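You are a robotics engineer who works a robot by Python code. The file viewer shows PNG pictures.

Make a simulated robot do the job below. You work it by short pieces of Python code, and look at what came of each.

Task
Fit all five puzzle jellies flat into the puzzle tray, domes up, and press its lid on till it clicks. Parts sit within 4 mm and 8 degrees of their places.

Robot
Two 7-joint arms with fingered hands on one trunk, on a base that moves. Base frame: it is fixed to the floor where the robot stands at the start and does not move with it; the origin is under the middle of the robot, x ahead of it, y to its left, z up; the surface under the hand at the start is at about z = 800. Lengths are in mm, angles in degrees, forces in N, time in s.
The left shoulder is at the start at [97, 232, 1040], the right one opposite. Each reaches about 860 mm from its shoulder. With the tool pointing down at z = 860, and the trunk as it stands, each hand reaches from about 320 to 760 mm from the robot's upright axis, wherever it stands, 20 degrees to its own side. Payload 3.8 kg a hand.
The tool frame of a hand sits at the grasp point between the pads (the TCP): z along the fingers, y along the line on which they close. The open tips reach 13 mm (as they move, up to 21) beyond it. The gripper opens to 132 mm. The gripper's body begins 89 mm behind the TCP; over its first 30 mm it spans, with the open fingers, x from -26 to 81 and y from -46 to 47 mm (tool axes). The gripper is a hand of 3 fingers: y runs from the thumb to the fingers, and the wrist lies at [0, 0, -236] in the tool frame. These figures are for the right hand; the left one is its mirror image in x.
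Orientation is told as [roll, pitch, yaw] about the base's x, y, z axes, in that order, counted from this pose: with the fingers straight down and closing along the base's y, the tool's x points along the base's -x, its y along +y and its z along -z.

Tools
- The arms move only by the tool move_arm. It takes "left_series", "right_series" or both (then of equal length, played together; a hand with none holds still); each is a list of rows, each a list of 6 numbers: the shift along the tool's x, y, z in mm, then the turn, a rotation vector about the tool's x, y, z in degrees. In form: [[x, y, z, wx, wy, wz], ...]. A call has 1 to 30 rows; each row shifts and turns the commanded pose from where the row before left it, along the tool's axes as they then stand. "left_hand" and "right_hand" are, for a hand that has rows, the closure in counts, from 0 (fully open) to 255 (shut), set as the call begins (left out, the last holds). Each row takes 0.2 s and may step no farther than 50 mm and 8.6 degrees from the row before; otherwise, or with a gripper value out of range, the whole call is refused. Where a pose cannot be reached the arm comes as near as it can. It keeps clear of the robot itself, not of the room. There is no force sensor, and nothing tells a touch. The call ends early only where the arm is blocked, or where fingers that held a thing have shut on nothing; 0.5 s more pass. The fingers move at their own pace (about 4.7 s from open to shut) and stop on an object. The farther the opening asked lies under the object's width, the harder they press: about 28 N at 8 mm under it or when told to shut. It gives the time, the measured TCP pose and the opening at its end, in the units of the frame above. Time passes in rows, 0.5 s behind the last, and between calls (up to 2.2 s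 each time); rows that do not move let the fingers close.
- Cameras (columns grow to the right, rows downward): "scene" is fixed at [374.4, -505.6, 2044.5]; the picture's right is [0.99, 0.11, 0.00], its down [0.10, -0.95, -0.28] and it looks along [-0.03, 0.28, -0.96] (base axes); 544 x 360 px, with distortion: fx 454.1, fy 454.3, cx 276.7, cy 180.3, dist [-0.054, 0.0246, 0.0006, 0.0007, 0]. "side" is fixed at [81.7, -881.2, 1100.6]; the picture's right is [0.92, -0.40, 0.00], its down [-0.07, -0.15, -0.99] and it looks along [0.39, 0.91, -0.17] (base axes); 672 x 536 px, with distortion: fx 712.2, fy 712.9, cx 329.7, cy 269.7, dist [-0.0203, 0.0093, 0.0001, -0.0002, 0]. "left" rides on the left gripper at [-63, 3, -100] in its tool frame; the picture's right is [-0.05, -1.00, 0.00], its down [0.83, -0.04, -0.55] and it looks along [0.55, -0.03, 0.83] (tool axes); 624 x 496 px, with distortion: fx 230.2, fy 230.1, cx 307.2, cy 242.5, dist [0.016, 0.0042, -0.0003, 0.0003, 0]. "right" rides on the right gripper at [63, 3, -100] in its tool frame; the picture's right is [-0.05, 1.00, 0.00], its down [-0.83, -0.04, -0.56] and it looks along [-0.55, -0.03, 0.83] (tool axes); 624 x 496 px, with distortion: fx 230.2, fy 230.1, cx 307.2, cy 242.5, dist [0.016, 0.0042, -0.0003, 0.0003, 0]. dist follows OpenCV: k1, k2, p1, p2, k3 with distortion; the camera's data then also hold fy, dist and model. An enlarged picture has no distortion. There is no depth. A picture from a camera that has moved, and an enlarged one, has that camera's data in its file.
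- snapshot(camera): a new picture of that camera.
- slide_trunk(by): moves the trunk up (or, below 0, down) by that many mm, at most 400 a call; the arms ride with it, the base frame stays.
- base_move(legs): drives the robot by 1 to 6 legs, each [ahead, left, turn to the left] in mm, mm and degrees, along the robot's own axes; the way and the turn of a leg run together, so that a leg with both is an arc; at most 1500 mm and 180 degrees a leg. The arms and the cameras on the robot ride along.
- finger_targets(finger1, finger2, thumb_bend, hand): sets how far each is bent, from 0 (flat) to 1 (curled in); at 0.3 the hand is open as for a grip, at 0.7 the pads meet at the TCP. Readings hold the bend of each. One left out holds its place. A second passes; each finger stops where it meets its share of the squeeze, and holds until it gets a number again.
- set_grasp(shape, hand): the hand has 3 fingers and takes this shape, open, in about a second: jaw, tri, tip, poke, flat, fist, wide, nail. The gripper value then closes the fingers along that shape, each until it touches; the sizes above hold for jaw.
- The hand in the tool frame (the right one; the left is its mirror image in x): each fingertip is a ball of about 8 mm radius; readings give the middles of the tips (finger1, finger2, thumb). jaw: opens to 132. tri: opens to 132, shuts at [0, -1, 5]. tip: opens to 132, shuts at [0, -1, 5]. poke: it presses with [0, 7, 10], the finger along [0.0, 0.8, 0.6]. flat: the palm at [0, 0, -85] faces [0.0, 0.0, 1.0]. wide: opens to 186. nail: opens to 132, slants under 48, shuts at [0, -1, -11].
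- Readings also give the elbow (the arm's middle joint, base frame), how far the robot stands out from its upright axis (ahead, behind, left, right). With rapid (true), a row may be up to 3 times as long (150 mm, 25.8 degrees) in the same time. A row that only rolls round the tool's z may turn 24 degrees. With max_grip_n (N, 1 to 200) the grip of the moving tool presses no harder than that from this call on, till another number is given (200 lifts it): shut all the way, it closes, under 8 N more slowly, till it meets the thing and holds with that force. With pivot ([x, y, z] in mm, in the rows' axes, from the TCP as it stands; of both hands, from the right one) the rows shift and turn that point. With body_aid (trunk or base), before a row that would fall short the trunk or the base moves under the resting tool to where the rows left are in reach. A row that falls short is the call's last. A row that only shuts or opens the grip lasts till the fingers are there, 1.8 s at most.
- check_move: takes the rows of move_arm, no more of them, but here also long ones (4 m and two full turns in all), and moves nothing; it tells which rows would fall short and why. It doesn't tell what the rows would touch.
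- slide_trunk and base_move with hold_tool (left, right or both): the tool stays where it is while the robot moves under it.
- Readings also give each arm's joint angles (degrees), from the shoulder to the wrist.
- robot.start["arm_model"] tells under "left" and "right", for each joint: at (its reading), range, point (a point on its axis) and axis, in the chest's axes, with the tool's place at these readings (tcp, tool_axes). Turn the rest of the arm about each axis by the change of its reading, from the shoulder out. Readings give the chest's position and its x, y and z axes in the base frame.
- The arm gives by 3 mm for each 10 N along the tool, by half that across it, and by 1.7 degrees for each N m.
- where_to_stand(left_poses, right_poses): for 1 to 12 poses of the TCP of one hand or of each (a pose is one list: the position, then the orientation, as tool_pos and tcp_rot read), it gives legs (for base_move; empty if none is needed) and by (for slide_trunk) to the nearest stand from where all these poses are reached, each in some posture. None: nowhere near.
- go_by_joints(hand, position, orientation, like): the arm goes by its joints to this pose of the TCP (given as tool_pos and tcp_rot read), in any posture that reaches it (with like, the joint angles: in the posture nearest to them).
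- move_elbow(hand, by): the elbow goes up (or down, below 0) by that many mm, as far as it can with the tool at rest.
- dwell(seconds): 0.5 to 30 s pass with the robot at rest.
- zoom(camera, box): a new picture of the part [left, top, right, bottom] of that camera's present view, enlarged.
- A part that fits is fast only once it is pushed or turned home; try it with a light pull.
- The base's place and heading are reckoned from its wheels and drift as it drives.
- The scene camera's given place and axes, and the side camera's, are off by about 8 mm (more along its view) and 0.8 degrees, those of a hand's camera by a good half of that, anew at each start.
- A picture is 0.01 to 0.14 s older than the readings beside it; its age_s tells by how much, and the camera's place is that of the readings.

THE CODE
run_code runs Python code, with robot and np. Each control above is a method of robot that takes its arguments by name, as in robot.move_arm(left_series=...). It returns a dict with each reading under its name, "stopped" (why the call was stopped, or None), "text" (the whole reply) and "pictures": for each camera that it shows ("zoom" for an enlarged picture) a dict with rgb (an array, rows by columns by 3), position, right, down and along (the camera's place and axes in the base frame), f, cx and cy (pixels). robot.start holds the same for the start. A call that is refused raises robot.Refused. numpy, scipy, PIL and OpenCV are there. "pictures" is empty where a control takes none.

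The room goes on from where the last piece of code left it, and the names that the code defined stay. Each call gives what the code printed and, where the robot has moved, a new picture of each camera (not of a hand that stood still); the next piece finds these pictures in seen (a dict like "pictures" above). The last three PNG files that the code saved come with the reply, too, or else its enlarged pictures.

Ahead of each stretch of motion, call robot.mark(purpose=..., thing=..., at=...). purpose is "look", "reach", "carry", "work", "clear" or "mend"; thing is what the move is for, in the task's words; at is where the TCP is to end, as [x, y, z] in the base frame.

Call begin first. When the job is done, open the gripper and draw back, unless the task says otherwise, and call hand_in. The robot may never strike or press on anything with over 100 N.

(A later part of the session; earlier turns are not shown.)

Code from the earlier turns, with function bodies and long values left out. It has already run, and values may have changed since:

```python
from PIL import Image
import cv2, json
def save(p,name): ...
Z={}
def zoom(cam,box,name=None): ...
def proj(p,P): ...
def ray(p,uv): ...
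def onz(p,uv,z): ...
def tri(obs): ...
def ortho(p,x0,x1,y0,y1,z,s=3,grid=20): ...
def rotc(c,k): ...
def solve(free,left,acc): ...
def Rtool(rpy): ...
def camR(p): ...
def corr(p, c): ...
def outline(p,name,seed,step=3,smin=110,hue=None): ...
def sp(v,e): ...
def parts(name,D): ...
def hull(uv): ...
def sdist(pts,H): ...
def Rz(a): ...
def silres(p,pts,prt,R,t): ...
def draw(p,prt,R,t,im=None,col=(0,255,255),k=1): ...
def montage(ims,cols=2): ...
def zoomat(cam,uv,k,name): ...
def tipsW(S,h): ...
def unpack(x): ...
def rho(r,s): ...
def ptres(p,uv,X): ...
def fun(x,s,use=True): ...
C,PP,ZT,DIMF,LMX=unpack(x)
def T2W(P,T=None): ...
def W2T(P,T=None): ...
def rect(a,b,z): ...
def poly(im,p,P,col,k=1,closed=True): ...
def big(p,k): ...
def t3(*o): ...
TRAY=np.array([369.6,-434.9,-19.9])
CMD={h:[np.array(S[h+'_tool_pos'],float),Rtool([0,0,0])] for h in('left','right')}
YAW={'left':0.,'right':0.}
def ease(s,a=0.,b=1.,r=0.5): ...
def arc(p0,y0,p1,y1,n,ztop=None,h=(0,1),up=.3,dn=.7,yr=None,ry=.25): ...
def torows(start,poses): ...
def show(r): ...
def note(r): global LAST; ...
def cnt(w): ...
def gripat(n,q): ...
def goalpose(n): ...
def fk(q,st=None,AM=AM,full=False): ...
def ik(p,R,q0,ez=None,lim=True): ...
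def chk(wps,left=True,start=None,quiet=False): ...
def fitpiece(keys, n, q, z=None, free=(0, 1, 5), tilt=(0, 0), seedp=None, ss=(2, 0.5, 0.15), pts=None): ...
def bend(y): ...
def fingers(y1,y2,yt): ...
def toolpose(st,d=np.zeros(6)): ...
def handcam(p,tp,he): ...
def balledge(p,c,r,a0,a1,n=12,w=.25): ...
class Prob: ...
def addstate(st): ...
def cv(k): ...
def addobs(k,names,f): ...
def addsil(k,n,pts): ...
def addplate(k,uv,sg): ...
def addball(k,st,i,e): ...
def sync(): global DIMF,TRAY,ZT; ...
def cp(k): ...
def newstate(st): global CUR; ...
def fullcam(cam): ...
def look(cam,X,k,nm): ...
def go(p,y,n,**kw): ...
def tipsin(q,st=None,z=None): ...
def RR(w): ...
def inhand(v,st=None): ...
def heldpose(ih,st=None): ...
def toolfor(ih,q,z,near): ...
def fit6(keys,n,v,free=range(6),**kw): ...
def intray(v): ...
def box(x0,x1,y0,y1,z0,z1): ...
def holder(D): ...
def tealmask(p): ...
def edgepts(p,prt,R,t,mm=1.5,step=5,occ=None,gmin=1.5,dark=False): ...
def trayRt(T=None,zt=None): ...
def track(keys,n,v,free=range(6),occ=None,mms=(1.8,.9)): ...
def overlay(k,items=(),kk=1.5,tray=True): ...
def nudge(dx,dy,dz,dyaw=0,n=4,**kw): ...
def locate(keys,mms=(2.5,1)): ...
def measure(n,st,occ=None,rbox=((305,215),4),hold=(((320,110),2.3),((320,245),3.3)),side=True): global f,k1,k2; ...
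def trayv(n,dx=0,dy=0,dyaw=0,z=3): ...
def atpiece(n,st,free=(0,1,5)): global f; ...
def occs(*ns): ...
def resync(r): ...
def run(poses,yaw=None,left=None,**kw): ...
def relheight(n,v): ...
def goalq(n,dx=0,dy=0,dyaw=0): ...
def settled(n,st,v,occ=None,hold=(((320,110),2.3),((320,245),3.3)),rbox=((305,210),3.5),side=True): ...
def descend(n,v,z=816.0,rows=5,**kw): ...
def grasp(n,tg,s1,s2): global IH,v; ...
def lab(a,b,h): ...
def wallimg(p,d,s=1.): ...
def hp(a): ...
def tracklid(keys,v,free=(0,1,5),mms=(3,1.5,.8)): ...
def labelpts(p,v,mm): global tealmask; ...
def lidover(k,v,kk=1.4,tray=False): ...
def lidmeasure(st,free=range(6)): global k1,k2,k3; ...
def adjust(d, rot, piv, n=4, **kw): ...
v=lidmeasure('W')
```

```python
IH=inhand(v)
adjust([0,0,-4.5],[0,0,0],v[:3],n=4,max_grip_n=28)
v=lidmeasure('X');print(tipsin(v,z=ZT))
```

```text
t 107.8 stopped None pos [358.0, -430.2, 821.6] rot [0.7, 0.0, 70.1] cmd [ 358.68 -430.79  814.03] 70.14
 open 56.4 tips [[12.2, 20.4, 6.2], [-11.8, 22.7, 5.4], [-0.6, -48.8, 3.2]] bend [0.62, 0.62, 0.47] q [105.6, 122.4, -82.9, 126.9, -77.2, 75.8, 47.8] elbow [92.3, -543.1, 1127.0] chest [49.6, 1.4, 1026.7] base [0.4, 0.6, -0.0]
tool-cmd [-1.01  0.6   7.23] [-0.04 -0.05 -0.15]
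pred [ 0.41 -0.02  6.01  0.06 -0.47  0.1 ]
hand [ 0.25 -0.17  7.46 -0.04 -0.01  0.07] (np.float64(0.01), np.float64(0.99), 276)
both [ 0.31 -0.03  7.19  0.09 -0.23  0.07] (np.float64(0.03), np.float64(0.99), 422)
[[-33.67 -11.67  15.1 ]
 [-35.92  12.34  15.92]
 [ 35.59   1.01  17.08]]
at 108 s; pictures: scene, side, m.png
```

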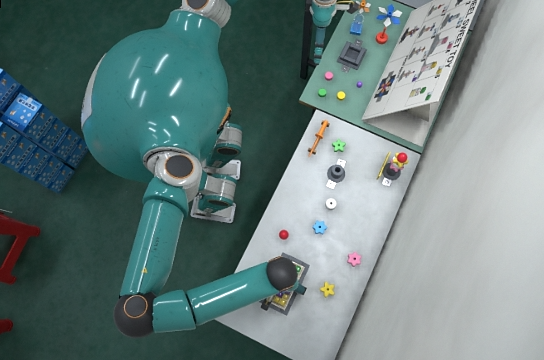

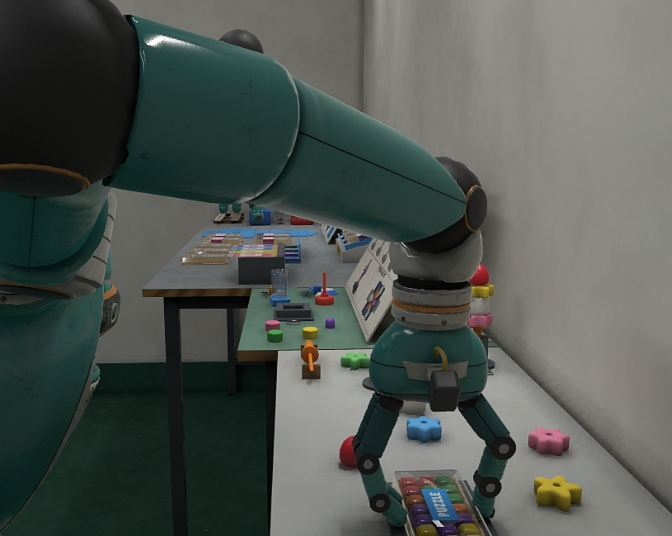

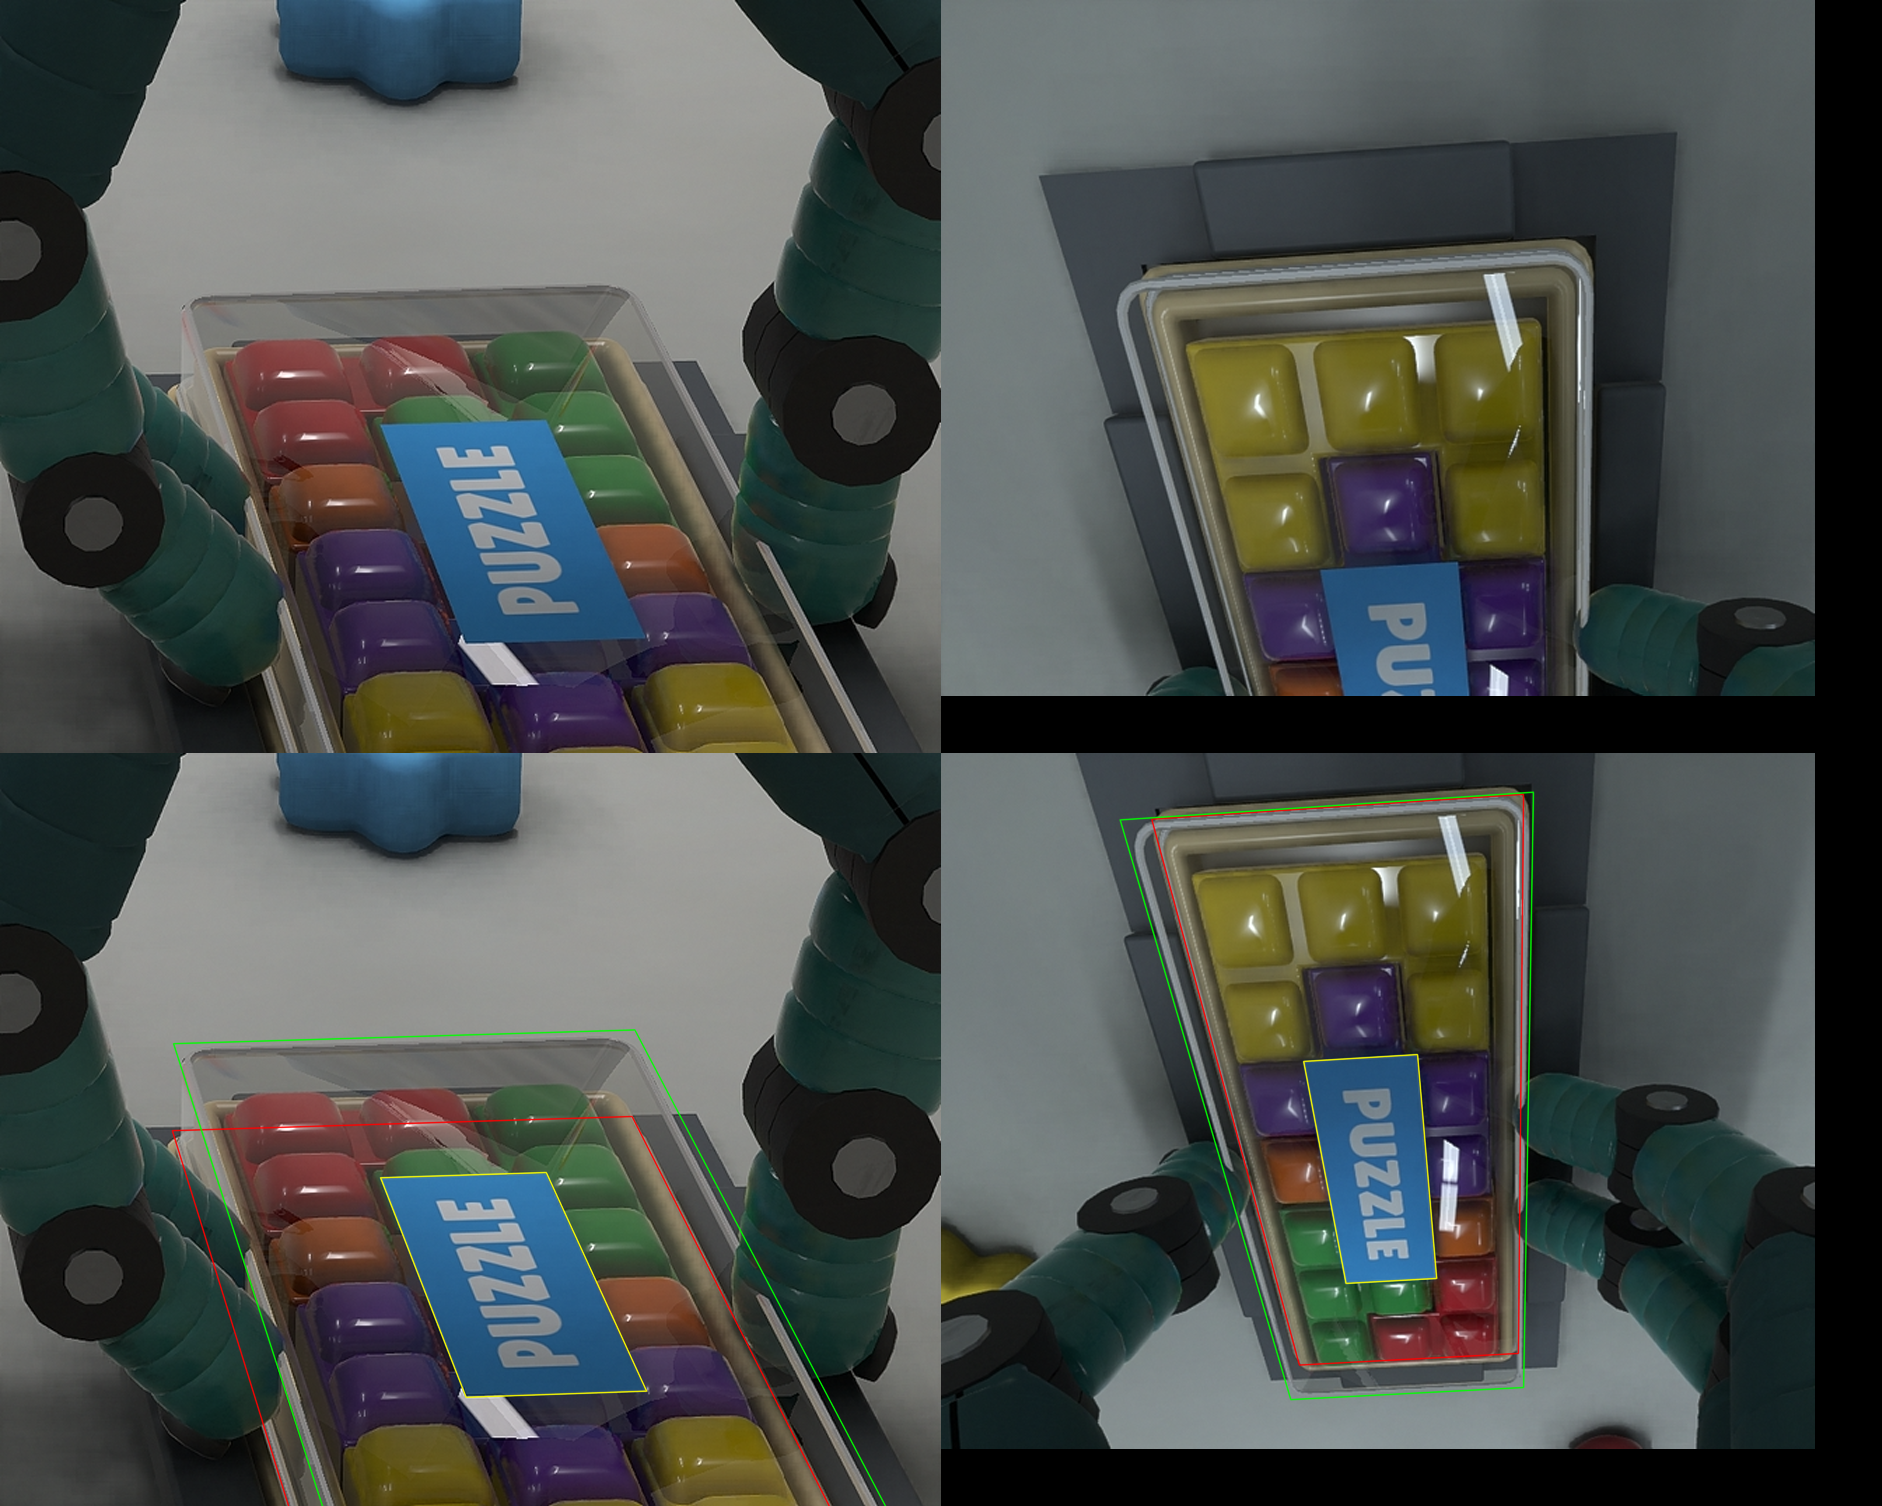

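```python
IH=inhand(v)
robot.mark(purpose='work',thing='puzzle tray lid',at=[float(a) for a in CMD['right'][0]+[0,0,11]])
adjust([0,0,11],[0,0,0],v[:3],n=6)
v=lidmeasure('Y');print(tipsin(v,z=ZT))
a=np.asarray(Z['X_d']['rgb']).astype(np.uint8);b=np.asarray(Z['Y_d']['rgb']).astype(np.uint8)
def shift(a,b,box):
    l,t,r_,bo=box;T=a[t:bo,l:r_];m=cv2.matchTemplate(b[t-40:min(bo+15,b.shape[0]),l-20:r_+20],T,cv2.TM_CCOEFF_NORMED);_,s,_,q=cv2.minMaxLoc(m);return q[0]-20,q[1]-40,round(s,2)
for nm,bx in dict(label=(300,310,420,450),red=(165,240,250,330),purple=(225,380,310,470),green=(345,236,425,275),rim=(420,238,450,270),holder=(480,250,510,280)).items(): print(nm,shift(a,b,bx))
Image.fromarray(montage([big(Z['X_d'],1.4),big(Z['Y_d'],1.4)],2)).save('v1.png')
```

```text
t 109.1 stopped None pos [358.2, -430.2, 823.7] rot [1.1, 0.0, 70.0] cmd [ 358.68 -430.79  825.03] 70.14
 open 56.7 tips [[11.9, 22.2, 6.2], [-12.0, 22.0, 5.8], [-0.1, -49.0, 4.8]] bend [0.61, 0.61, 0.47] q [105.6, 122.5, -82.2, 126.7, -76.4, 76.7, 47.7] elbow [91.1, -545.1, 1128.3] chest [50.0, -1.0, 1026.3] base [0.4, 0.6, -0.0]
tool-cmd [-1.32  0.47 -0.72] [-0.01  0.01 -0.11]
pred [-0.01 -0.25 10.18  0.09  0.04  0.06]
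hand [-0.48 -0.33  8.68  0.02 -0.3   0.04] (np.float64(0.0), np.float64(0.99), 273)
both [-0.44 -0.24  8.54  0.14 -0.3   0.04] (np.float64(0.03), np.float64(0.99), 420)
[[-35.   -11.39  18.28]
 [-34.75  12.51  18.67]
 [ 36.24   0.51  18.3 ]]
label (-4, -7, 0.99)
red (-3, -6, 0.93)
purple (-3, -6, 0.94)
green (-3, -7, 0.95)
rim (-3, -7, 0.99)
holder (0, 0, 0.97)
at 109 s; pictures: scene, right, side, m.png, v1.png
```

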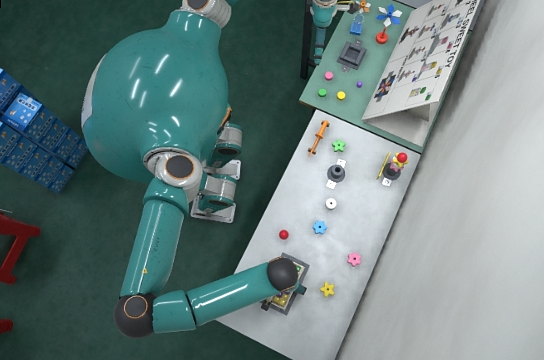

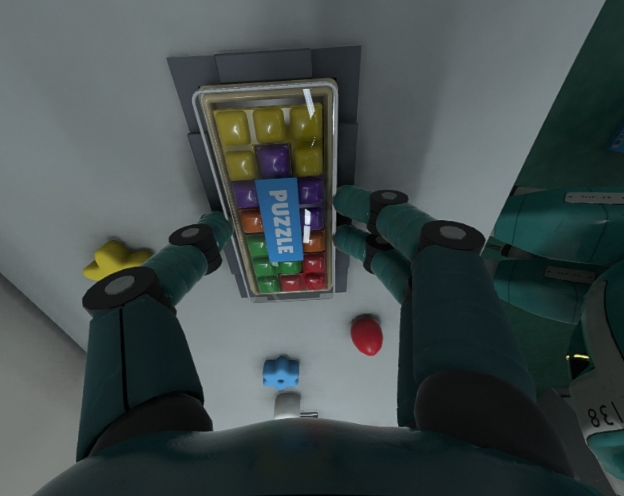

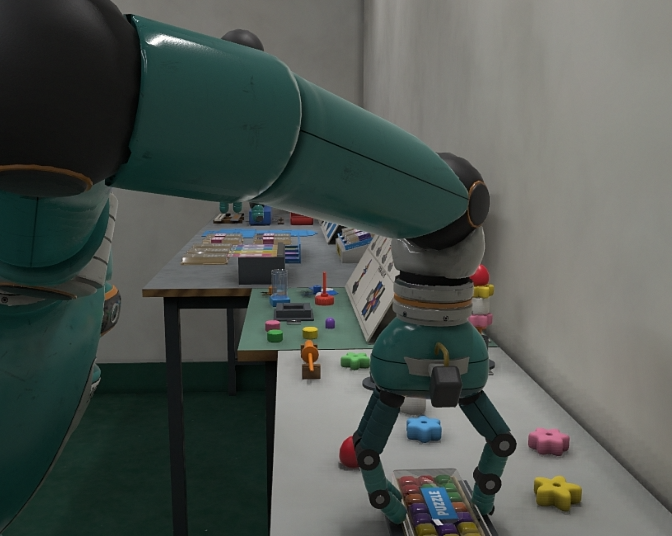

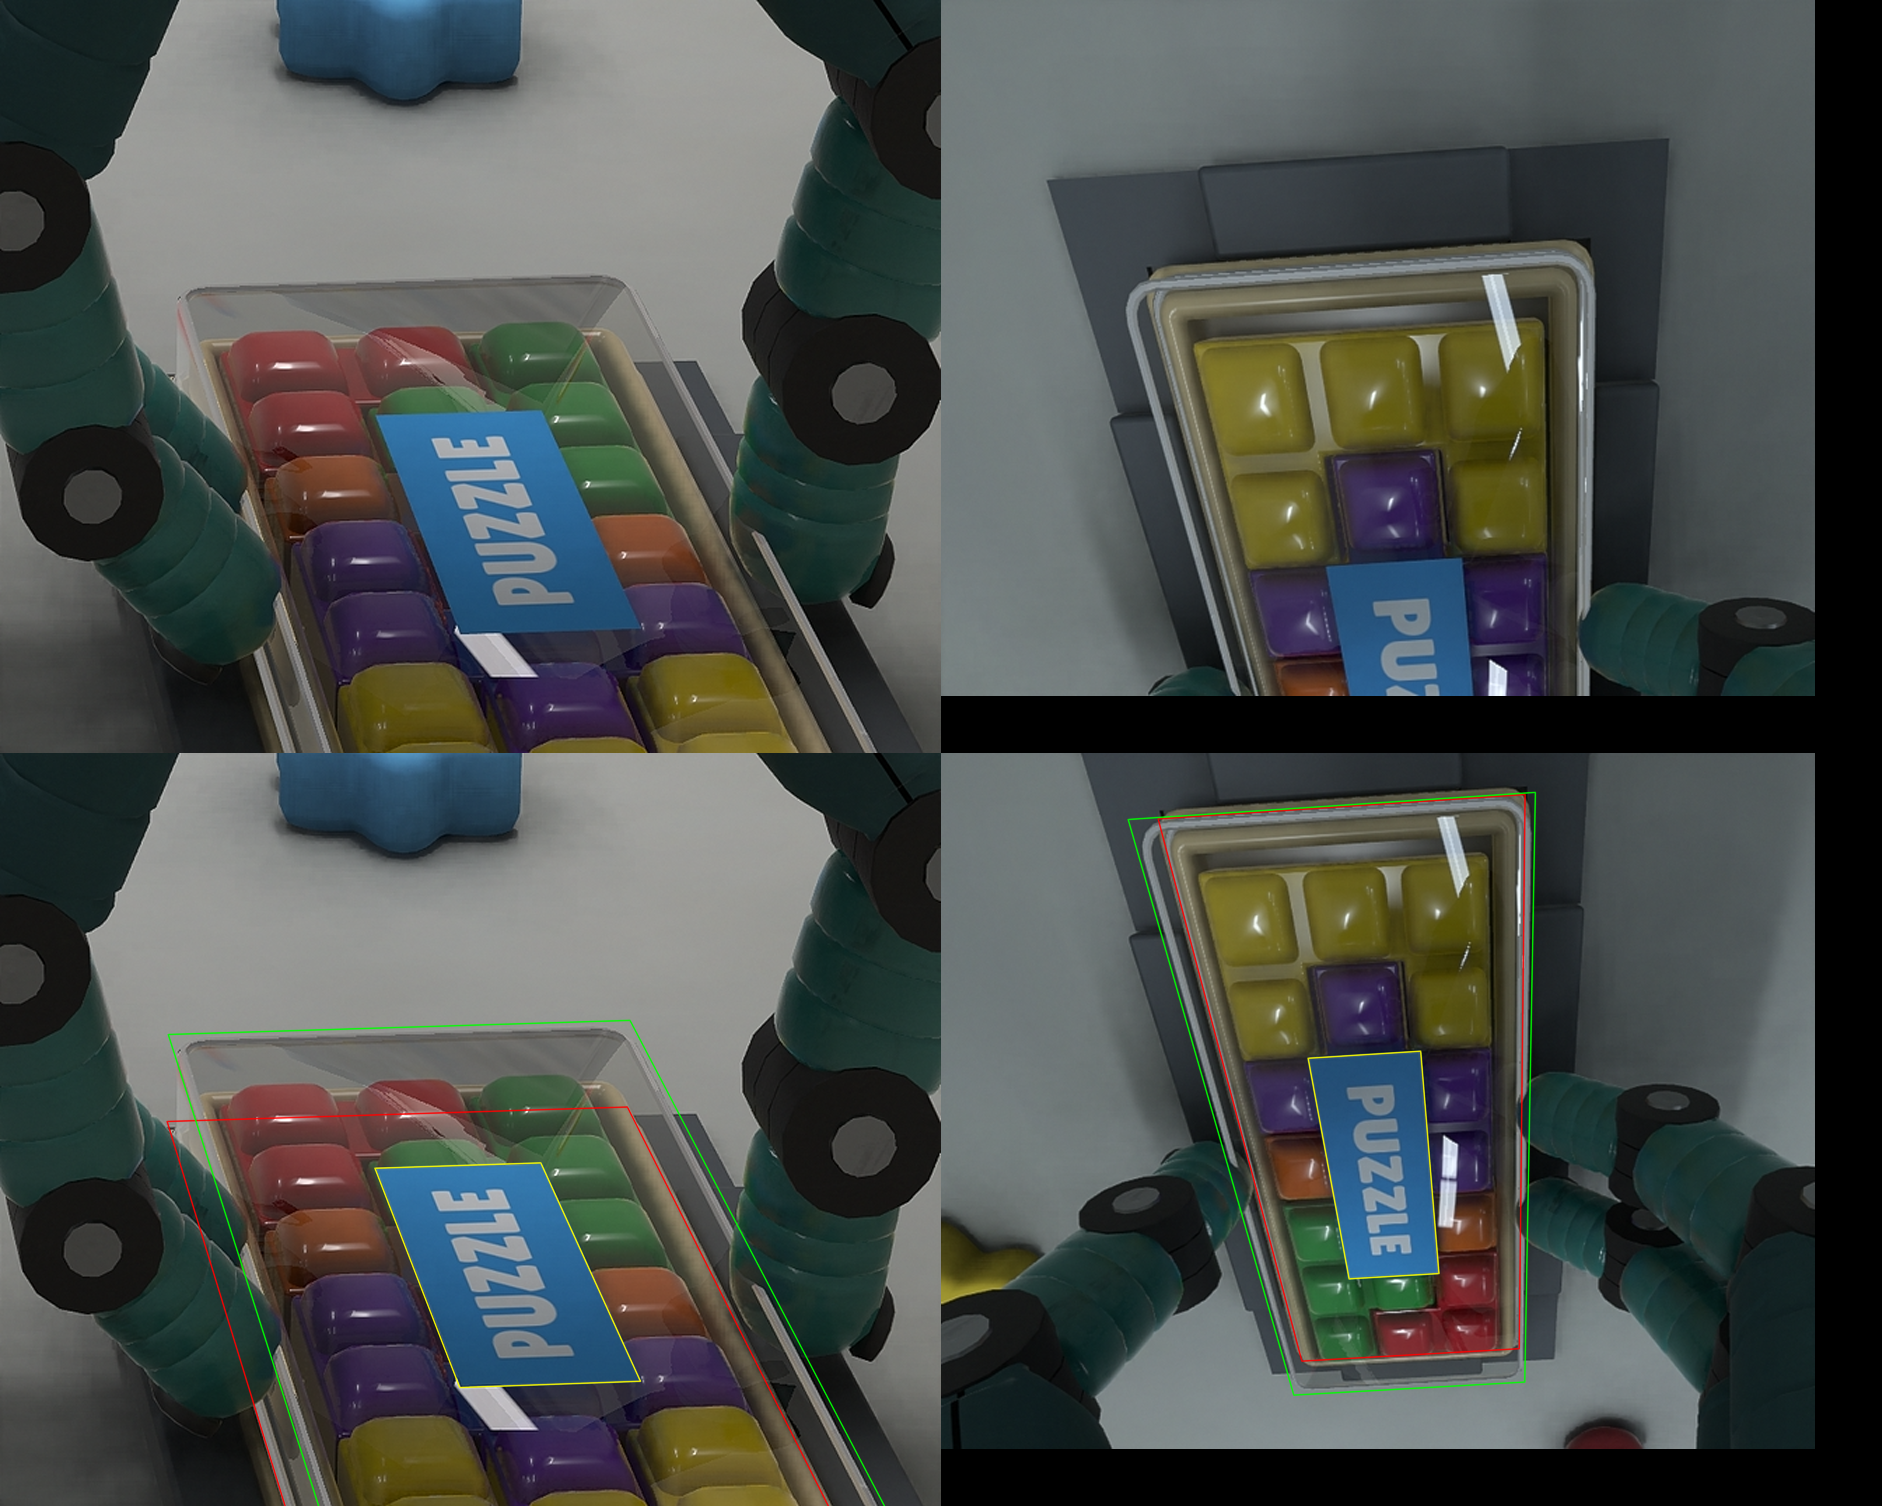

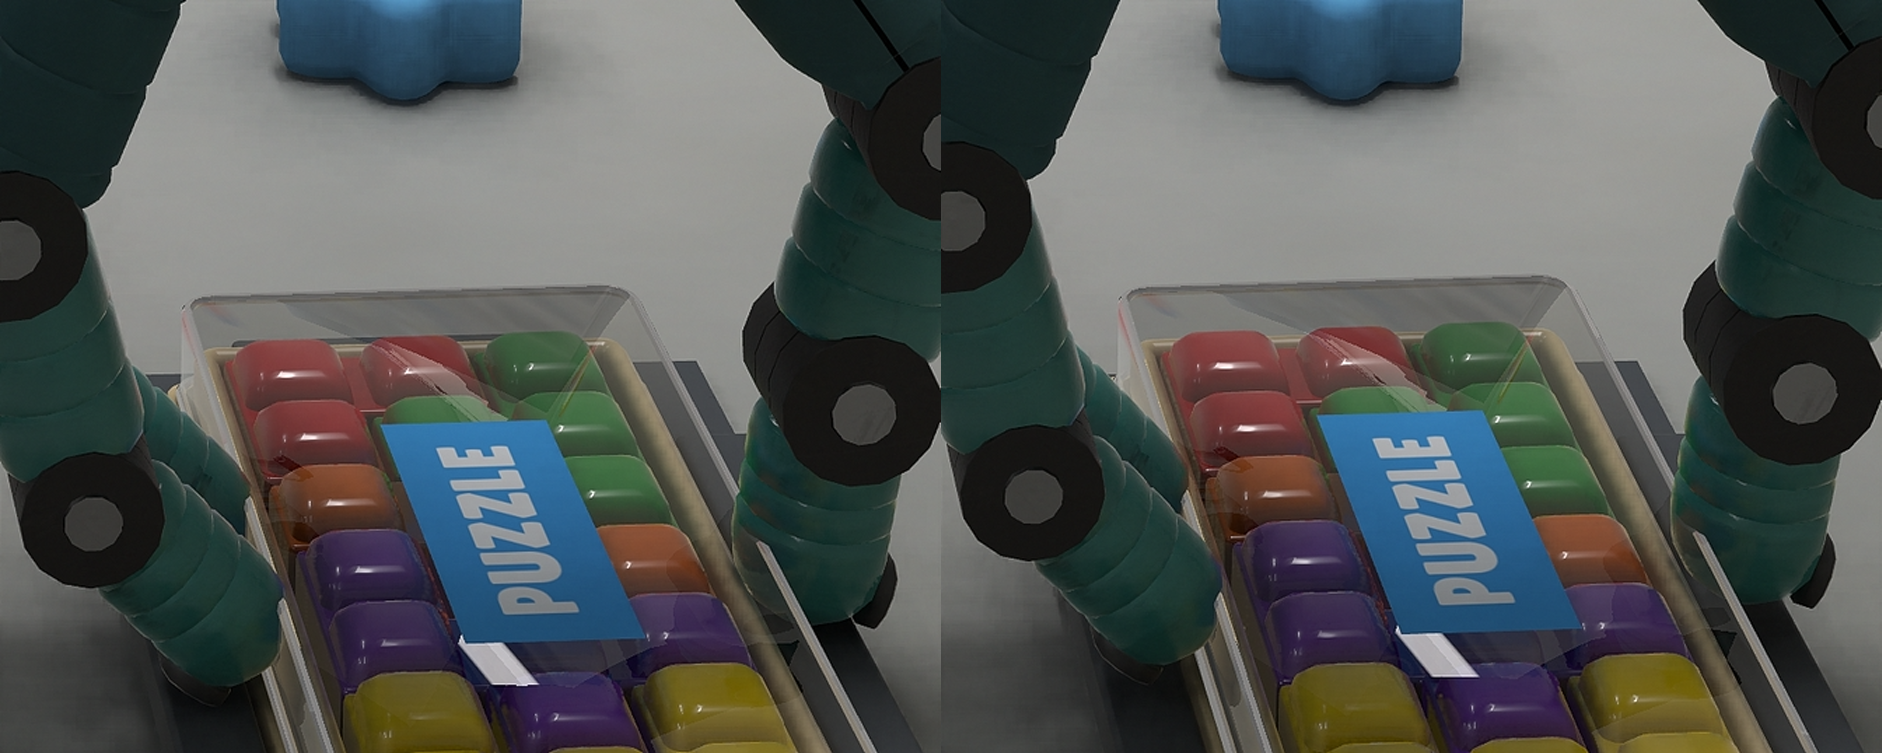

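```python
robot.mark(purpose='clear',thing='puzzle tray with its lid',at=[float(a) for a in CMD['right'][0]+[0,0,125]])
adjust([.3,0,-2.7],[0,0,0],v[:3],n=3)
fingers(21,21,51)
go(CMD['right'][0]+[0,0,128],YAW['right'],11,right_hand=0)
newstate('Z')
k1=look('side',T2W([0,20,20]),5,'d');k2=look('right',T2W([0,0,10]),2.6,'r');k3=look('right',T2W([0,0,19]),6,'r2')
locate([k2],mms=(3,1.2))
g=tracklid([k1,k3],np.r_[T2W([0,0,7.3]),0,0,TRAY[2]],range(6));print(intray(g[0]),g[1:])
b=np.asarray(Z[k1]['rgb']).astype(np.uint8)
for nm,bx in dict(label=(300,310,420,450),red=(165,240,250,330),purple=(225,380,310,470),green=(345,236,425,275),rim=(420,238,450,270),holder=(480,250,510,280)).items(): print(nm,shift(np.asarray(Z['X_d']['rgb']).astype(np.uint8),b,bx))
k4=look('side',(440,430),2.2,'dw')
save(Z[k1],'v1.png');Image.fromarray(big(Z[k2],1.5)).save('v2.png');save(Z[k4],'v3.png')
```

```text
t 109.9 stopped None pos [357.7, -430.9, 822.5] rot [1.1, 0.0, 70.1] cmd [ 358.97 -430.89  822.33] 70.14
 open 56.7 tips [[11.9, 22.2, 6.2], [-12.0, 22.0, 5.8], [-0.1, -49.0, 4.8]] bend [0.61, 0.61, 0.47] q [105.5, 122.4, -82.3, 126.7, -76.6, 76.4, 47.7] elbow [91.8, -544.2, 1127.2] chest [50.0, -1.0, 1026.3] base [0.4, 0.6, -0.0]
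t 110.9 stopped None pos [358.2, -429.4, 821.9] rot [1.1, 0.0, 70.1] cmd [ 358.97 -430.89  822.33] 70.14
 open 77.4 tips [[11.9, 29.3, 4.9], [-12.5, 30.3, 5.1], [1.0, -61.6, 4.2]] bend [0.57, 0.57, 0.41] q [105.4, 122.4, -82.3, 126.8, -76.6, 76.3, 47.8] elbow [91.8, -544.2, 1127.2] chest [50.0, -1.0, 1026.3] base [0.4, 0.6, -0.0]
t 113.4 stopped None pos [357.0, -431.2, 950.2] rot [0.0, 0.0, 70.1] cmd [ 358.97 -430.89  950.33] 70.14
 open 131.8 tips [[11.8, 74.1, 5.0], [-12.1, 74.4, 4.4], [-0.1, -75.8, 4.4]] bend [0.3, 0.3, 0.3] q [115.5, 123.0, -67.4, 120.3, -65.7, 98.8, 47.6] elbow [83.7, -540.5, 1128.0] chest [51.6, 0.8, 1027.3] base [0.4, 0.6, -0.0]
tool-cmd [-1.59  1.22 -0.43] [ 0.06  0.04 -0.11]
[-0.05 -0.1   7.25  0.07 -0.07  0.08] (np.float64(0.02), np.float64(0.99), 364)
label (-2, 0, 0.96)
red (-2, 0, 0.96)
purple (-2, 0, 0.87)
green (-2, 0, 0.97)
rim (-2, 0, 0.98)
holder (-1, 0, 0.92)
at 113 s; pictures: scene, right, side, v1.png, v2.png, v3.png
```

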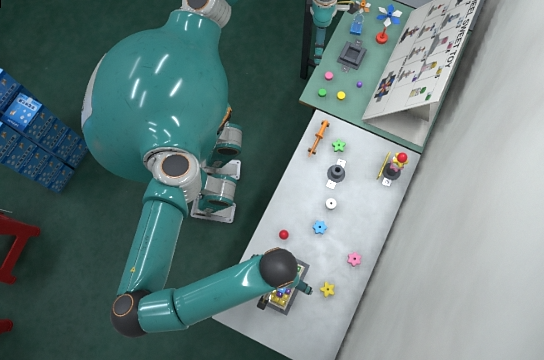

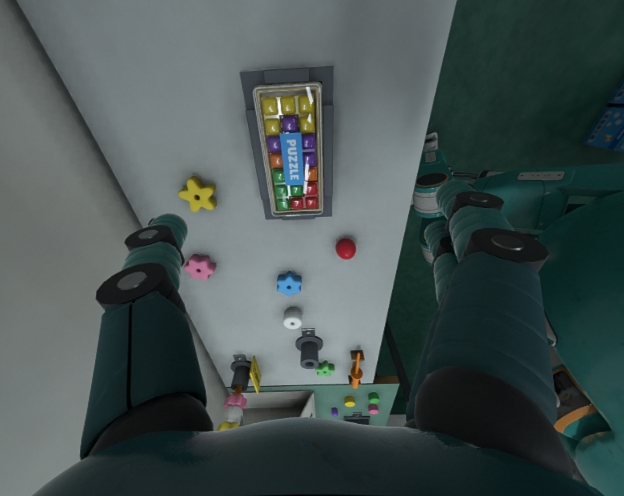

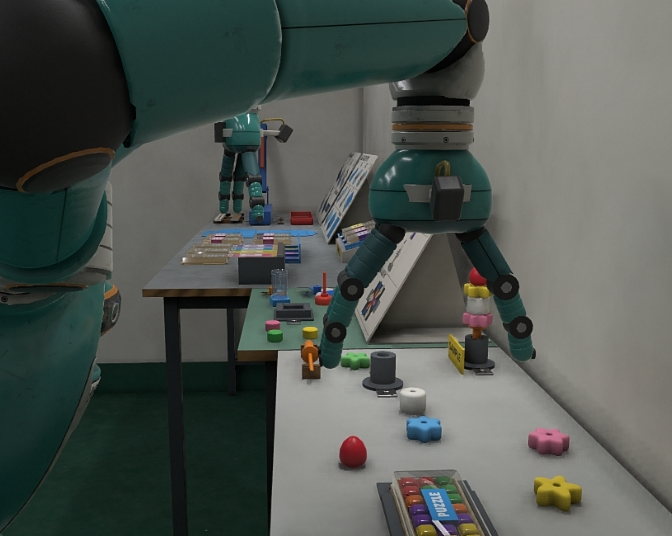

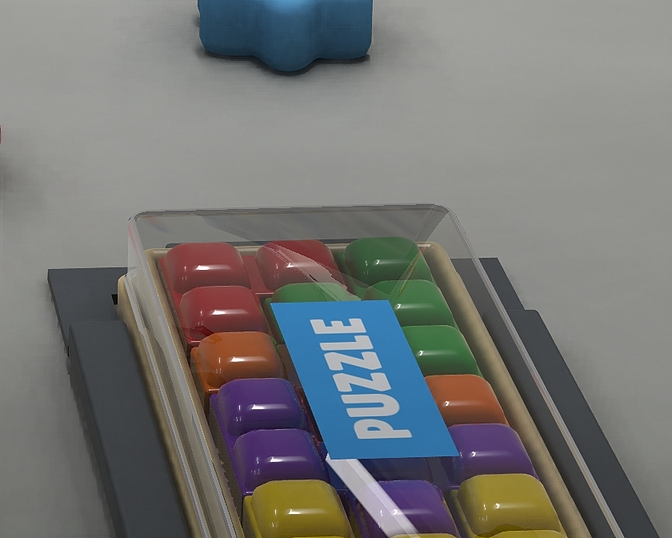

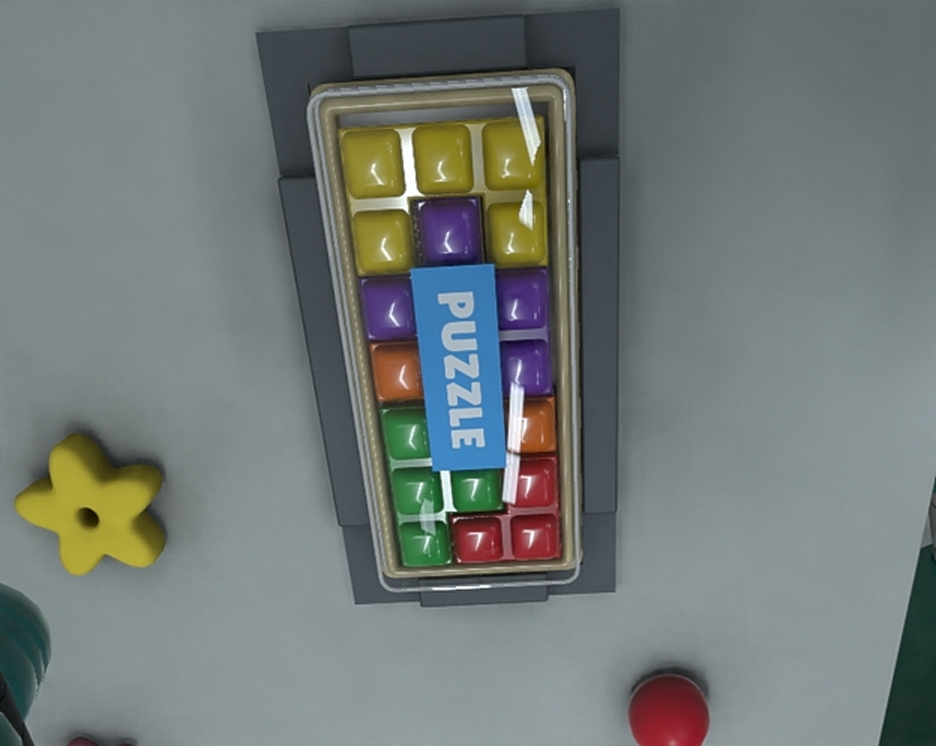

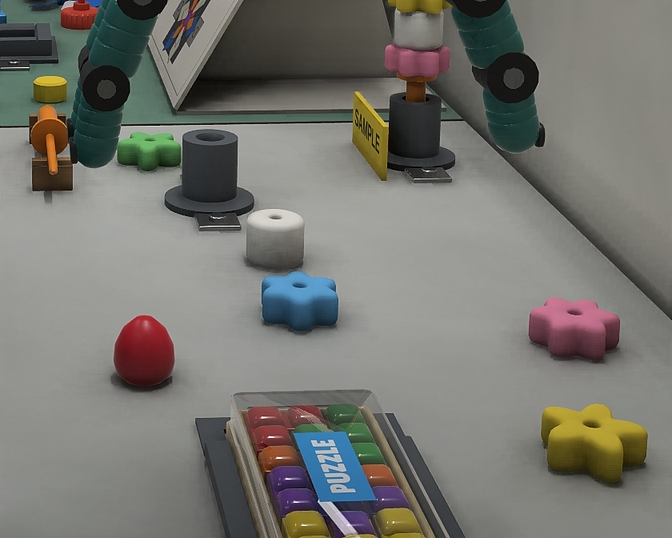

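Request:
hand_in()

```text
Handed in.
```

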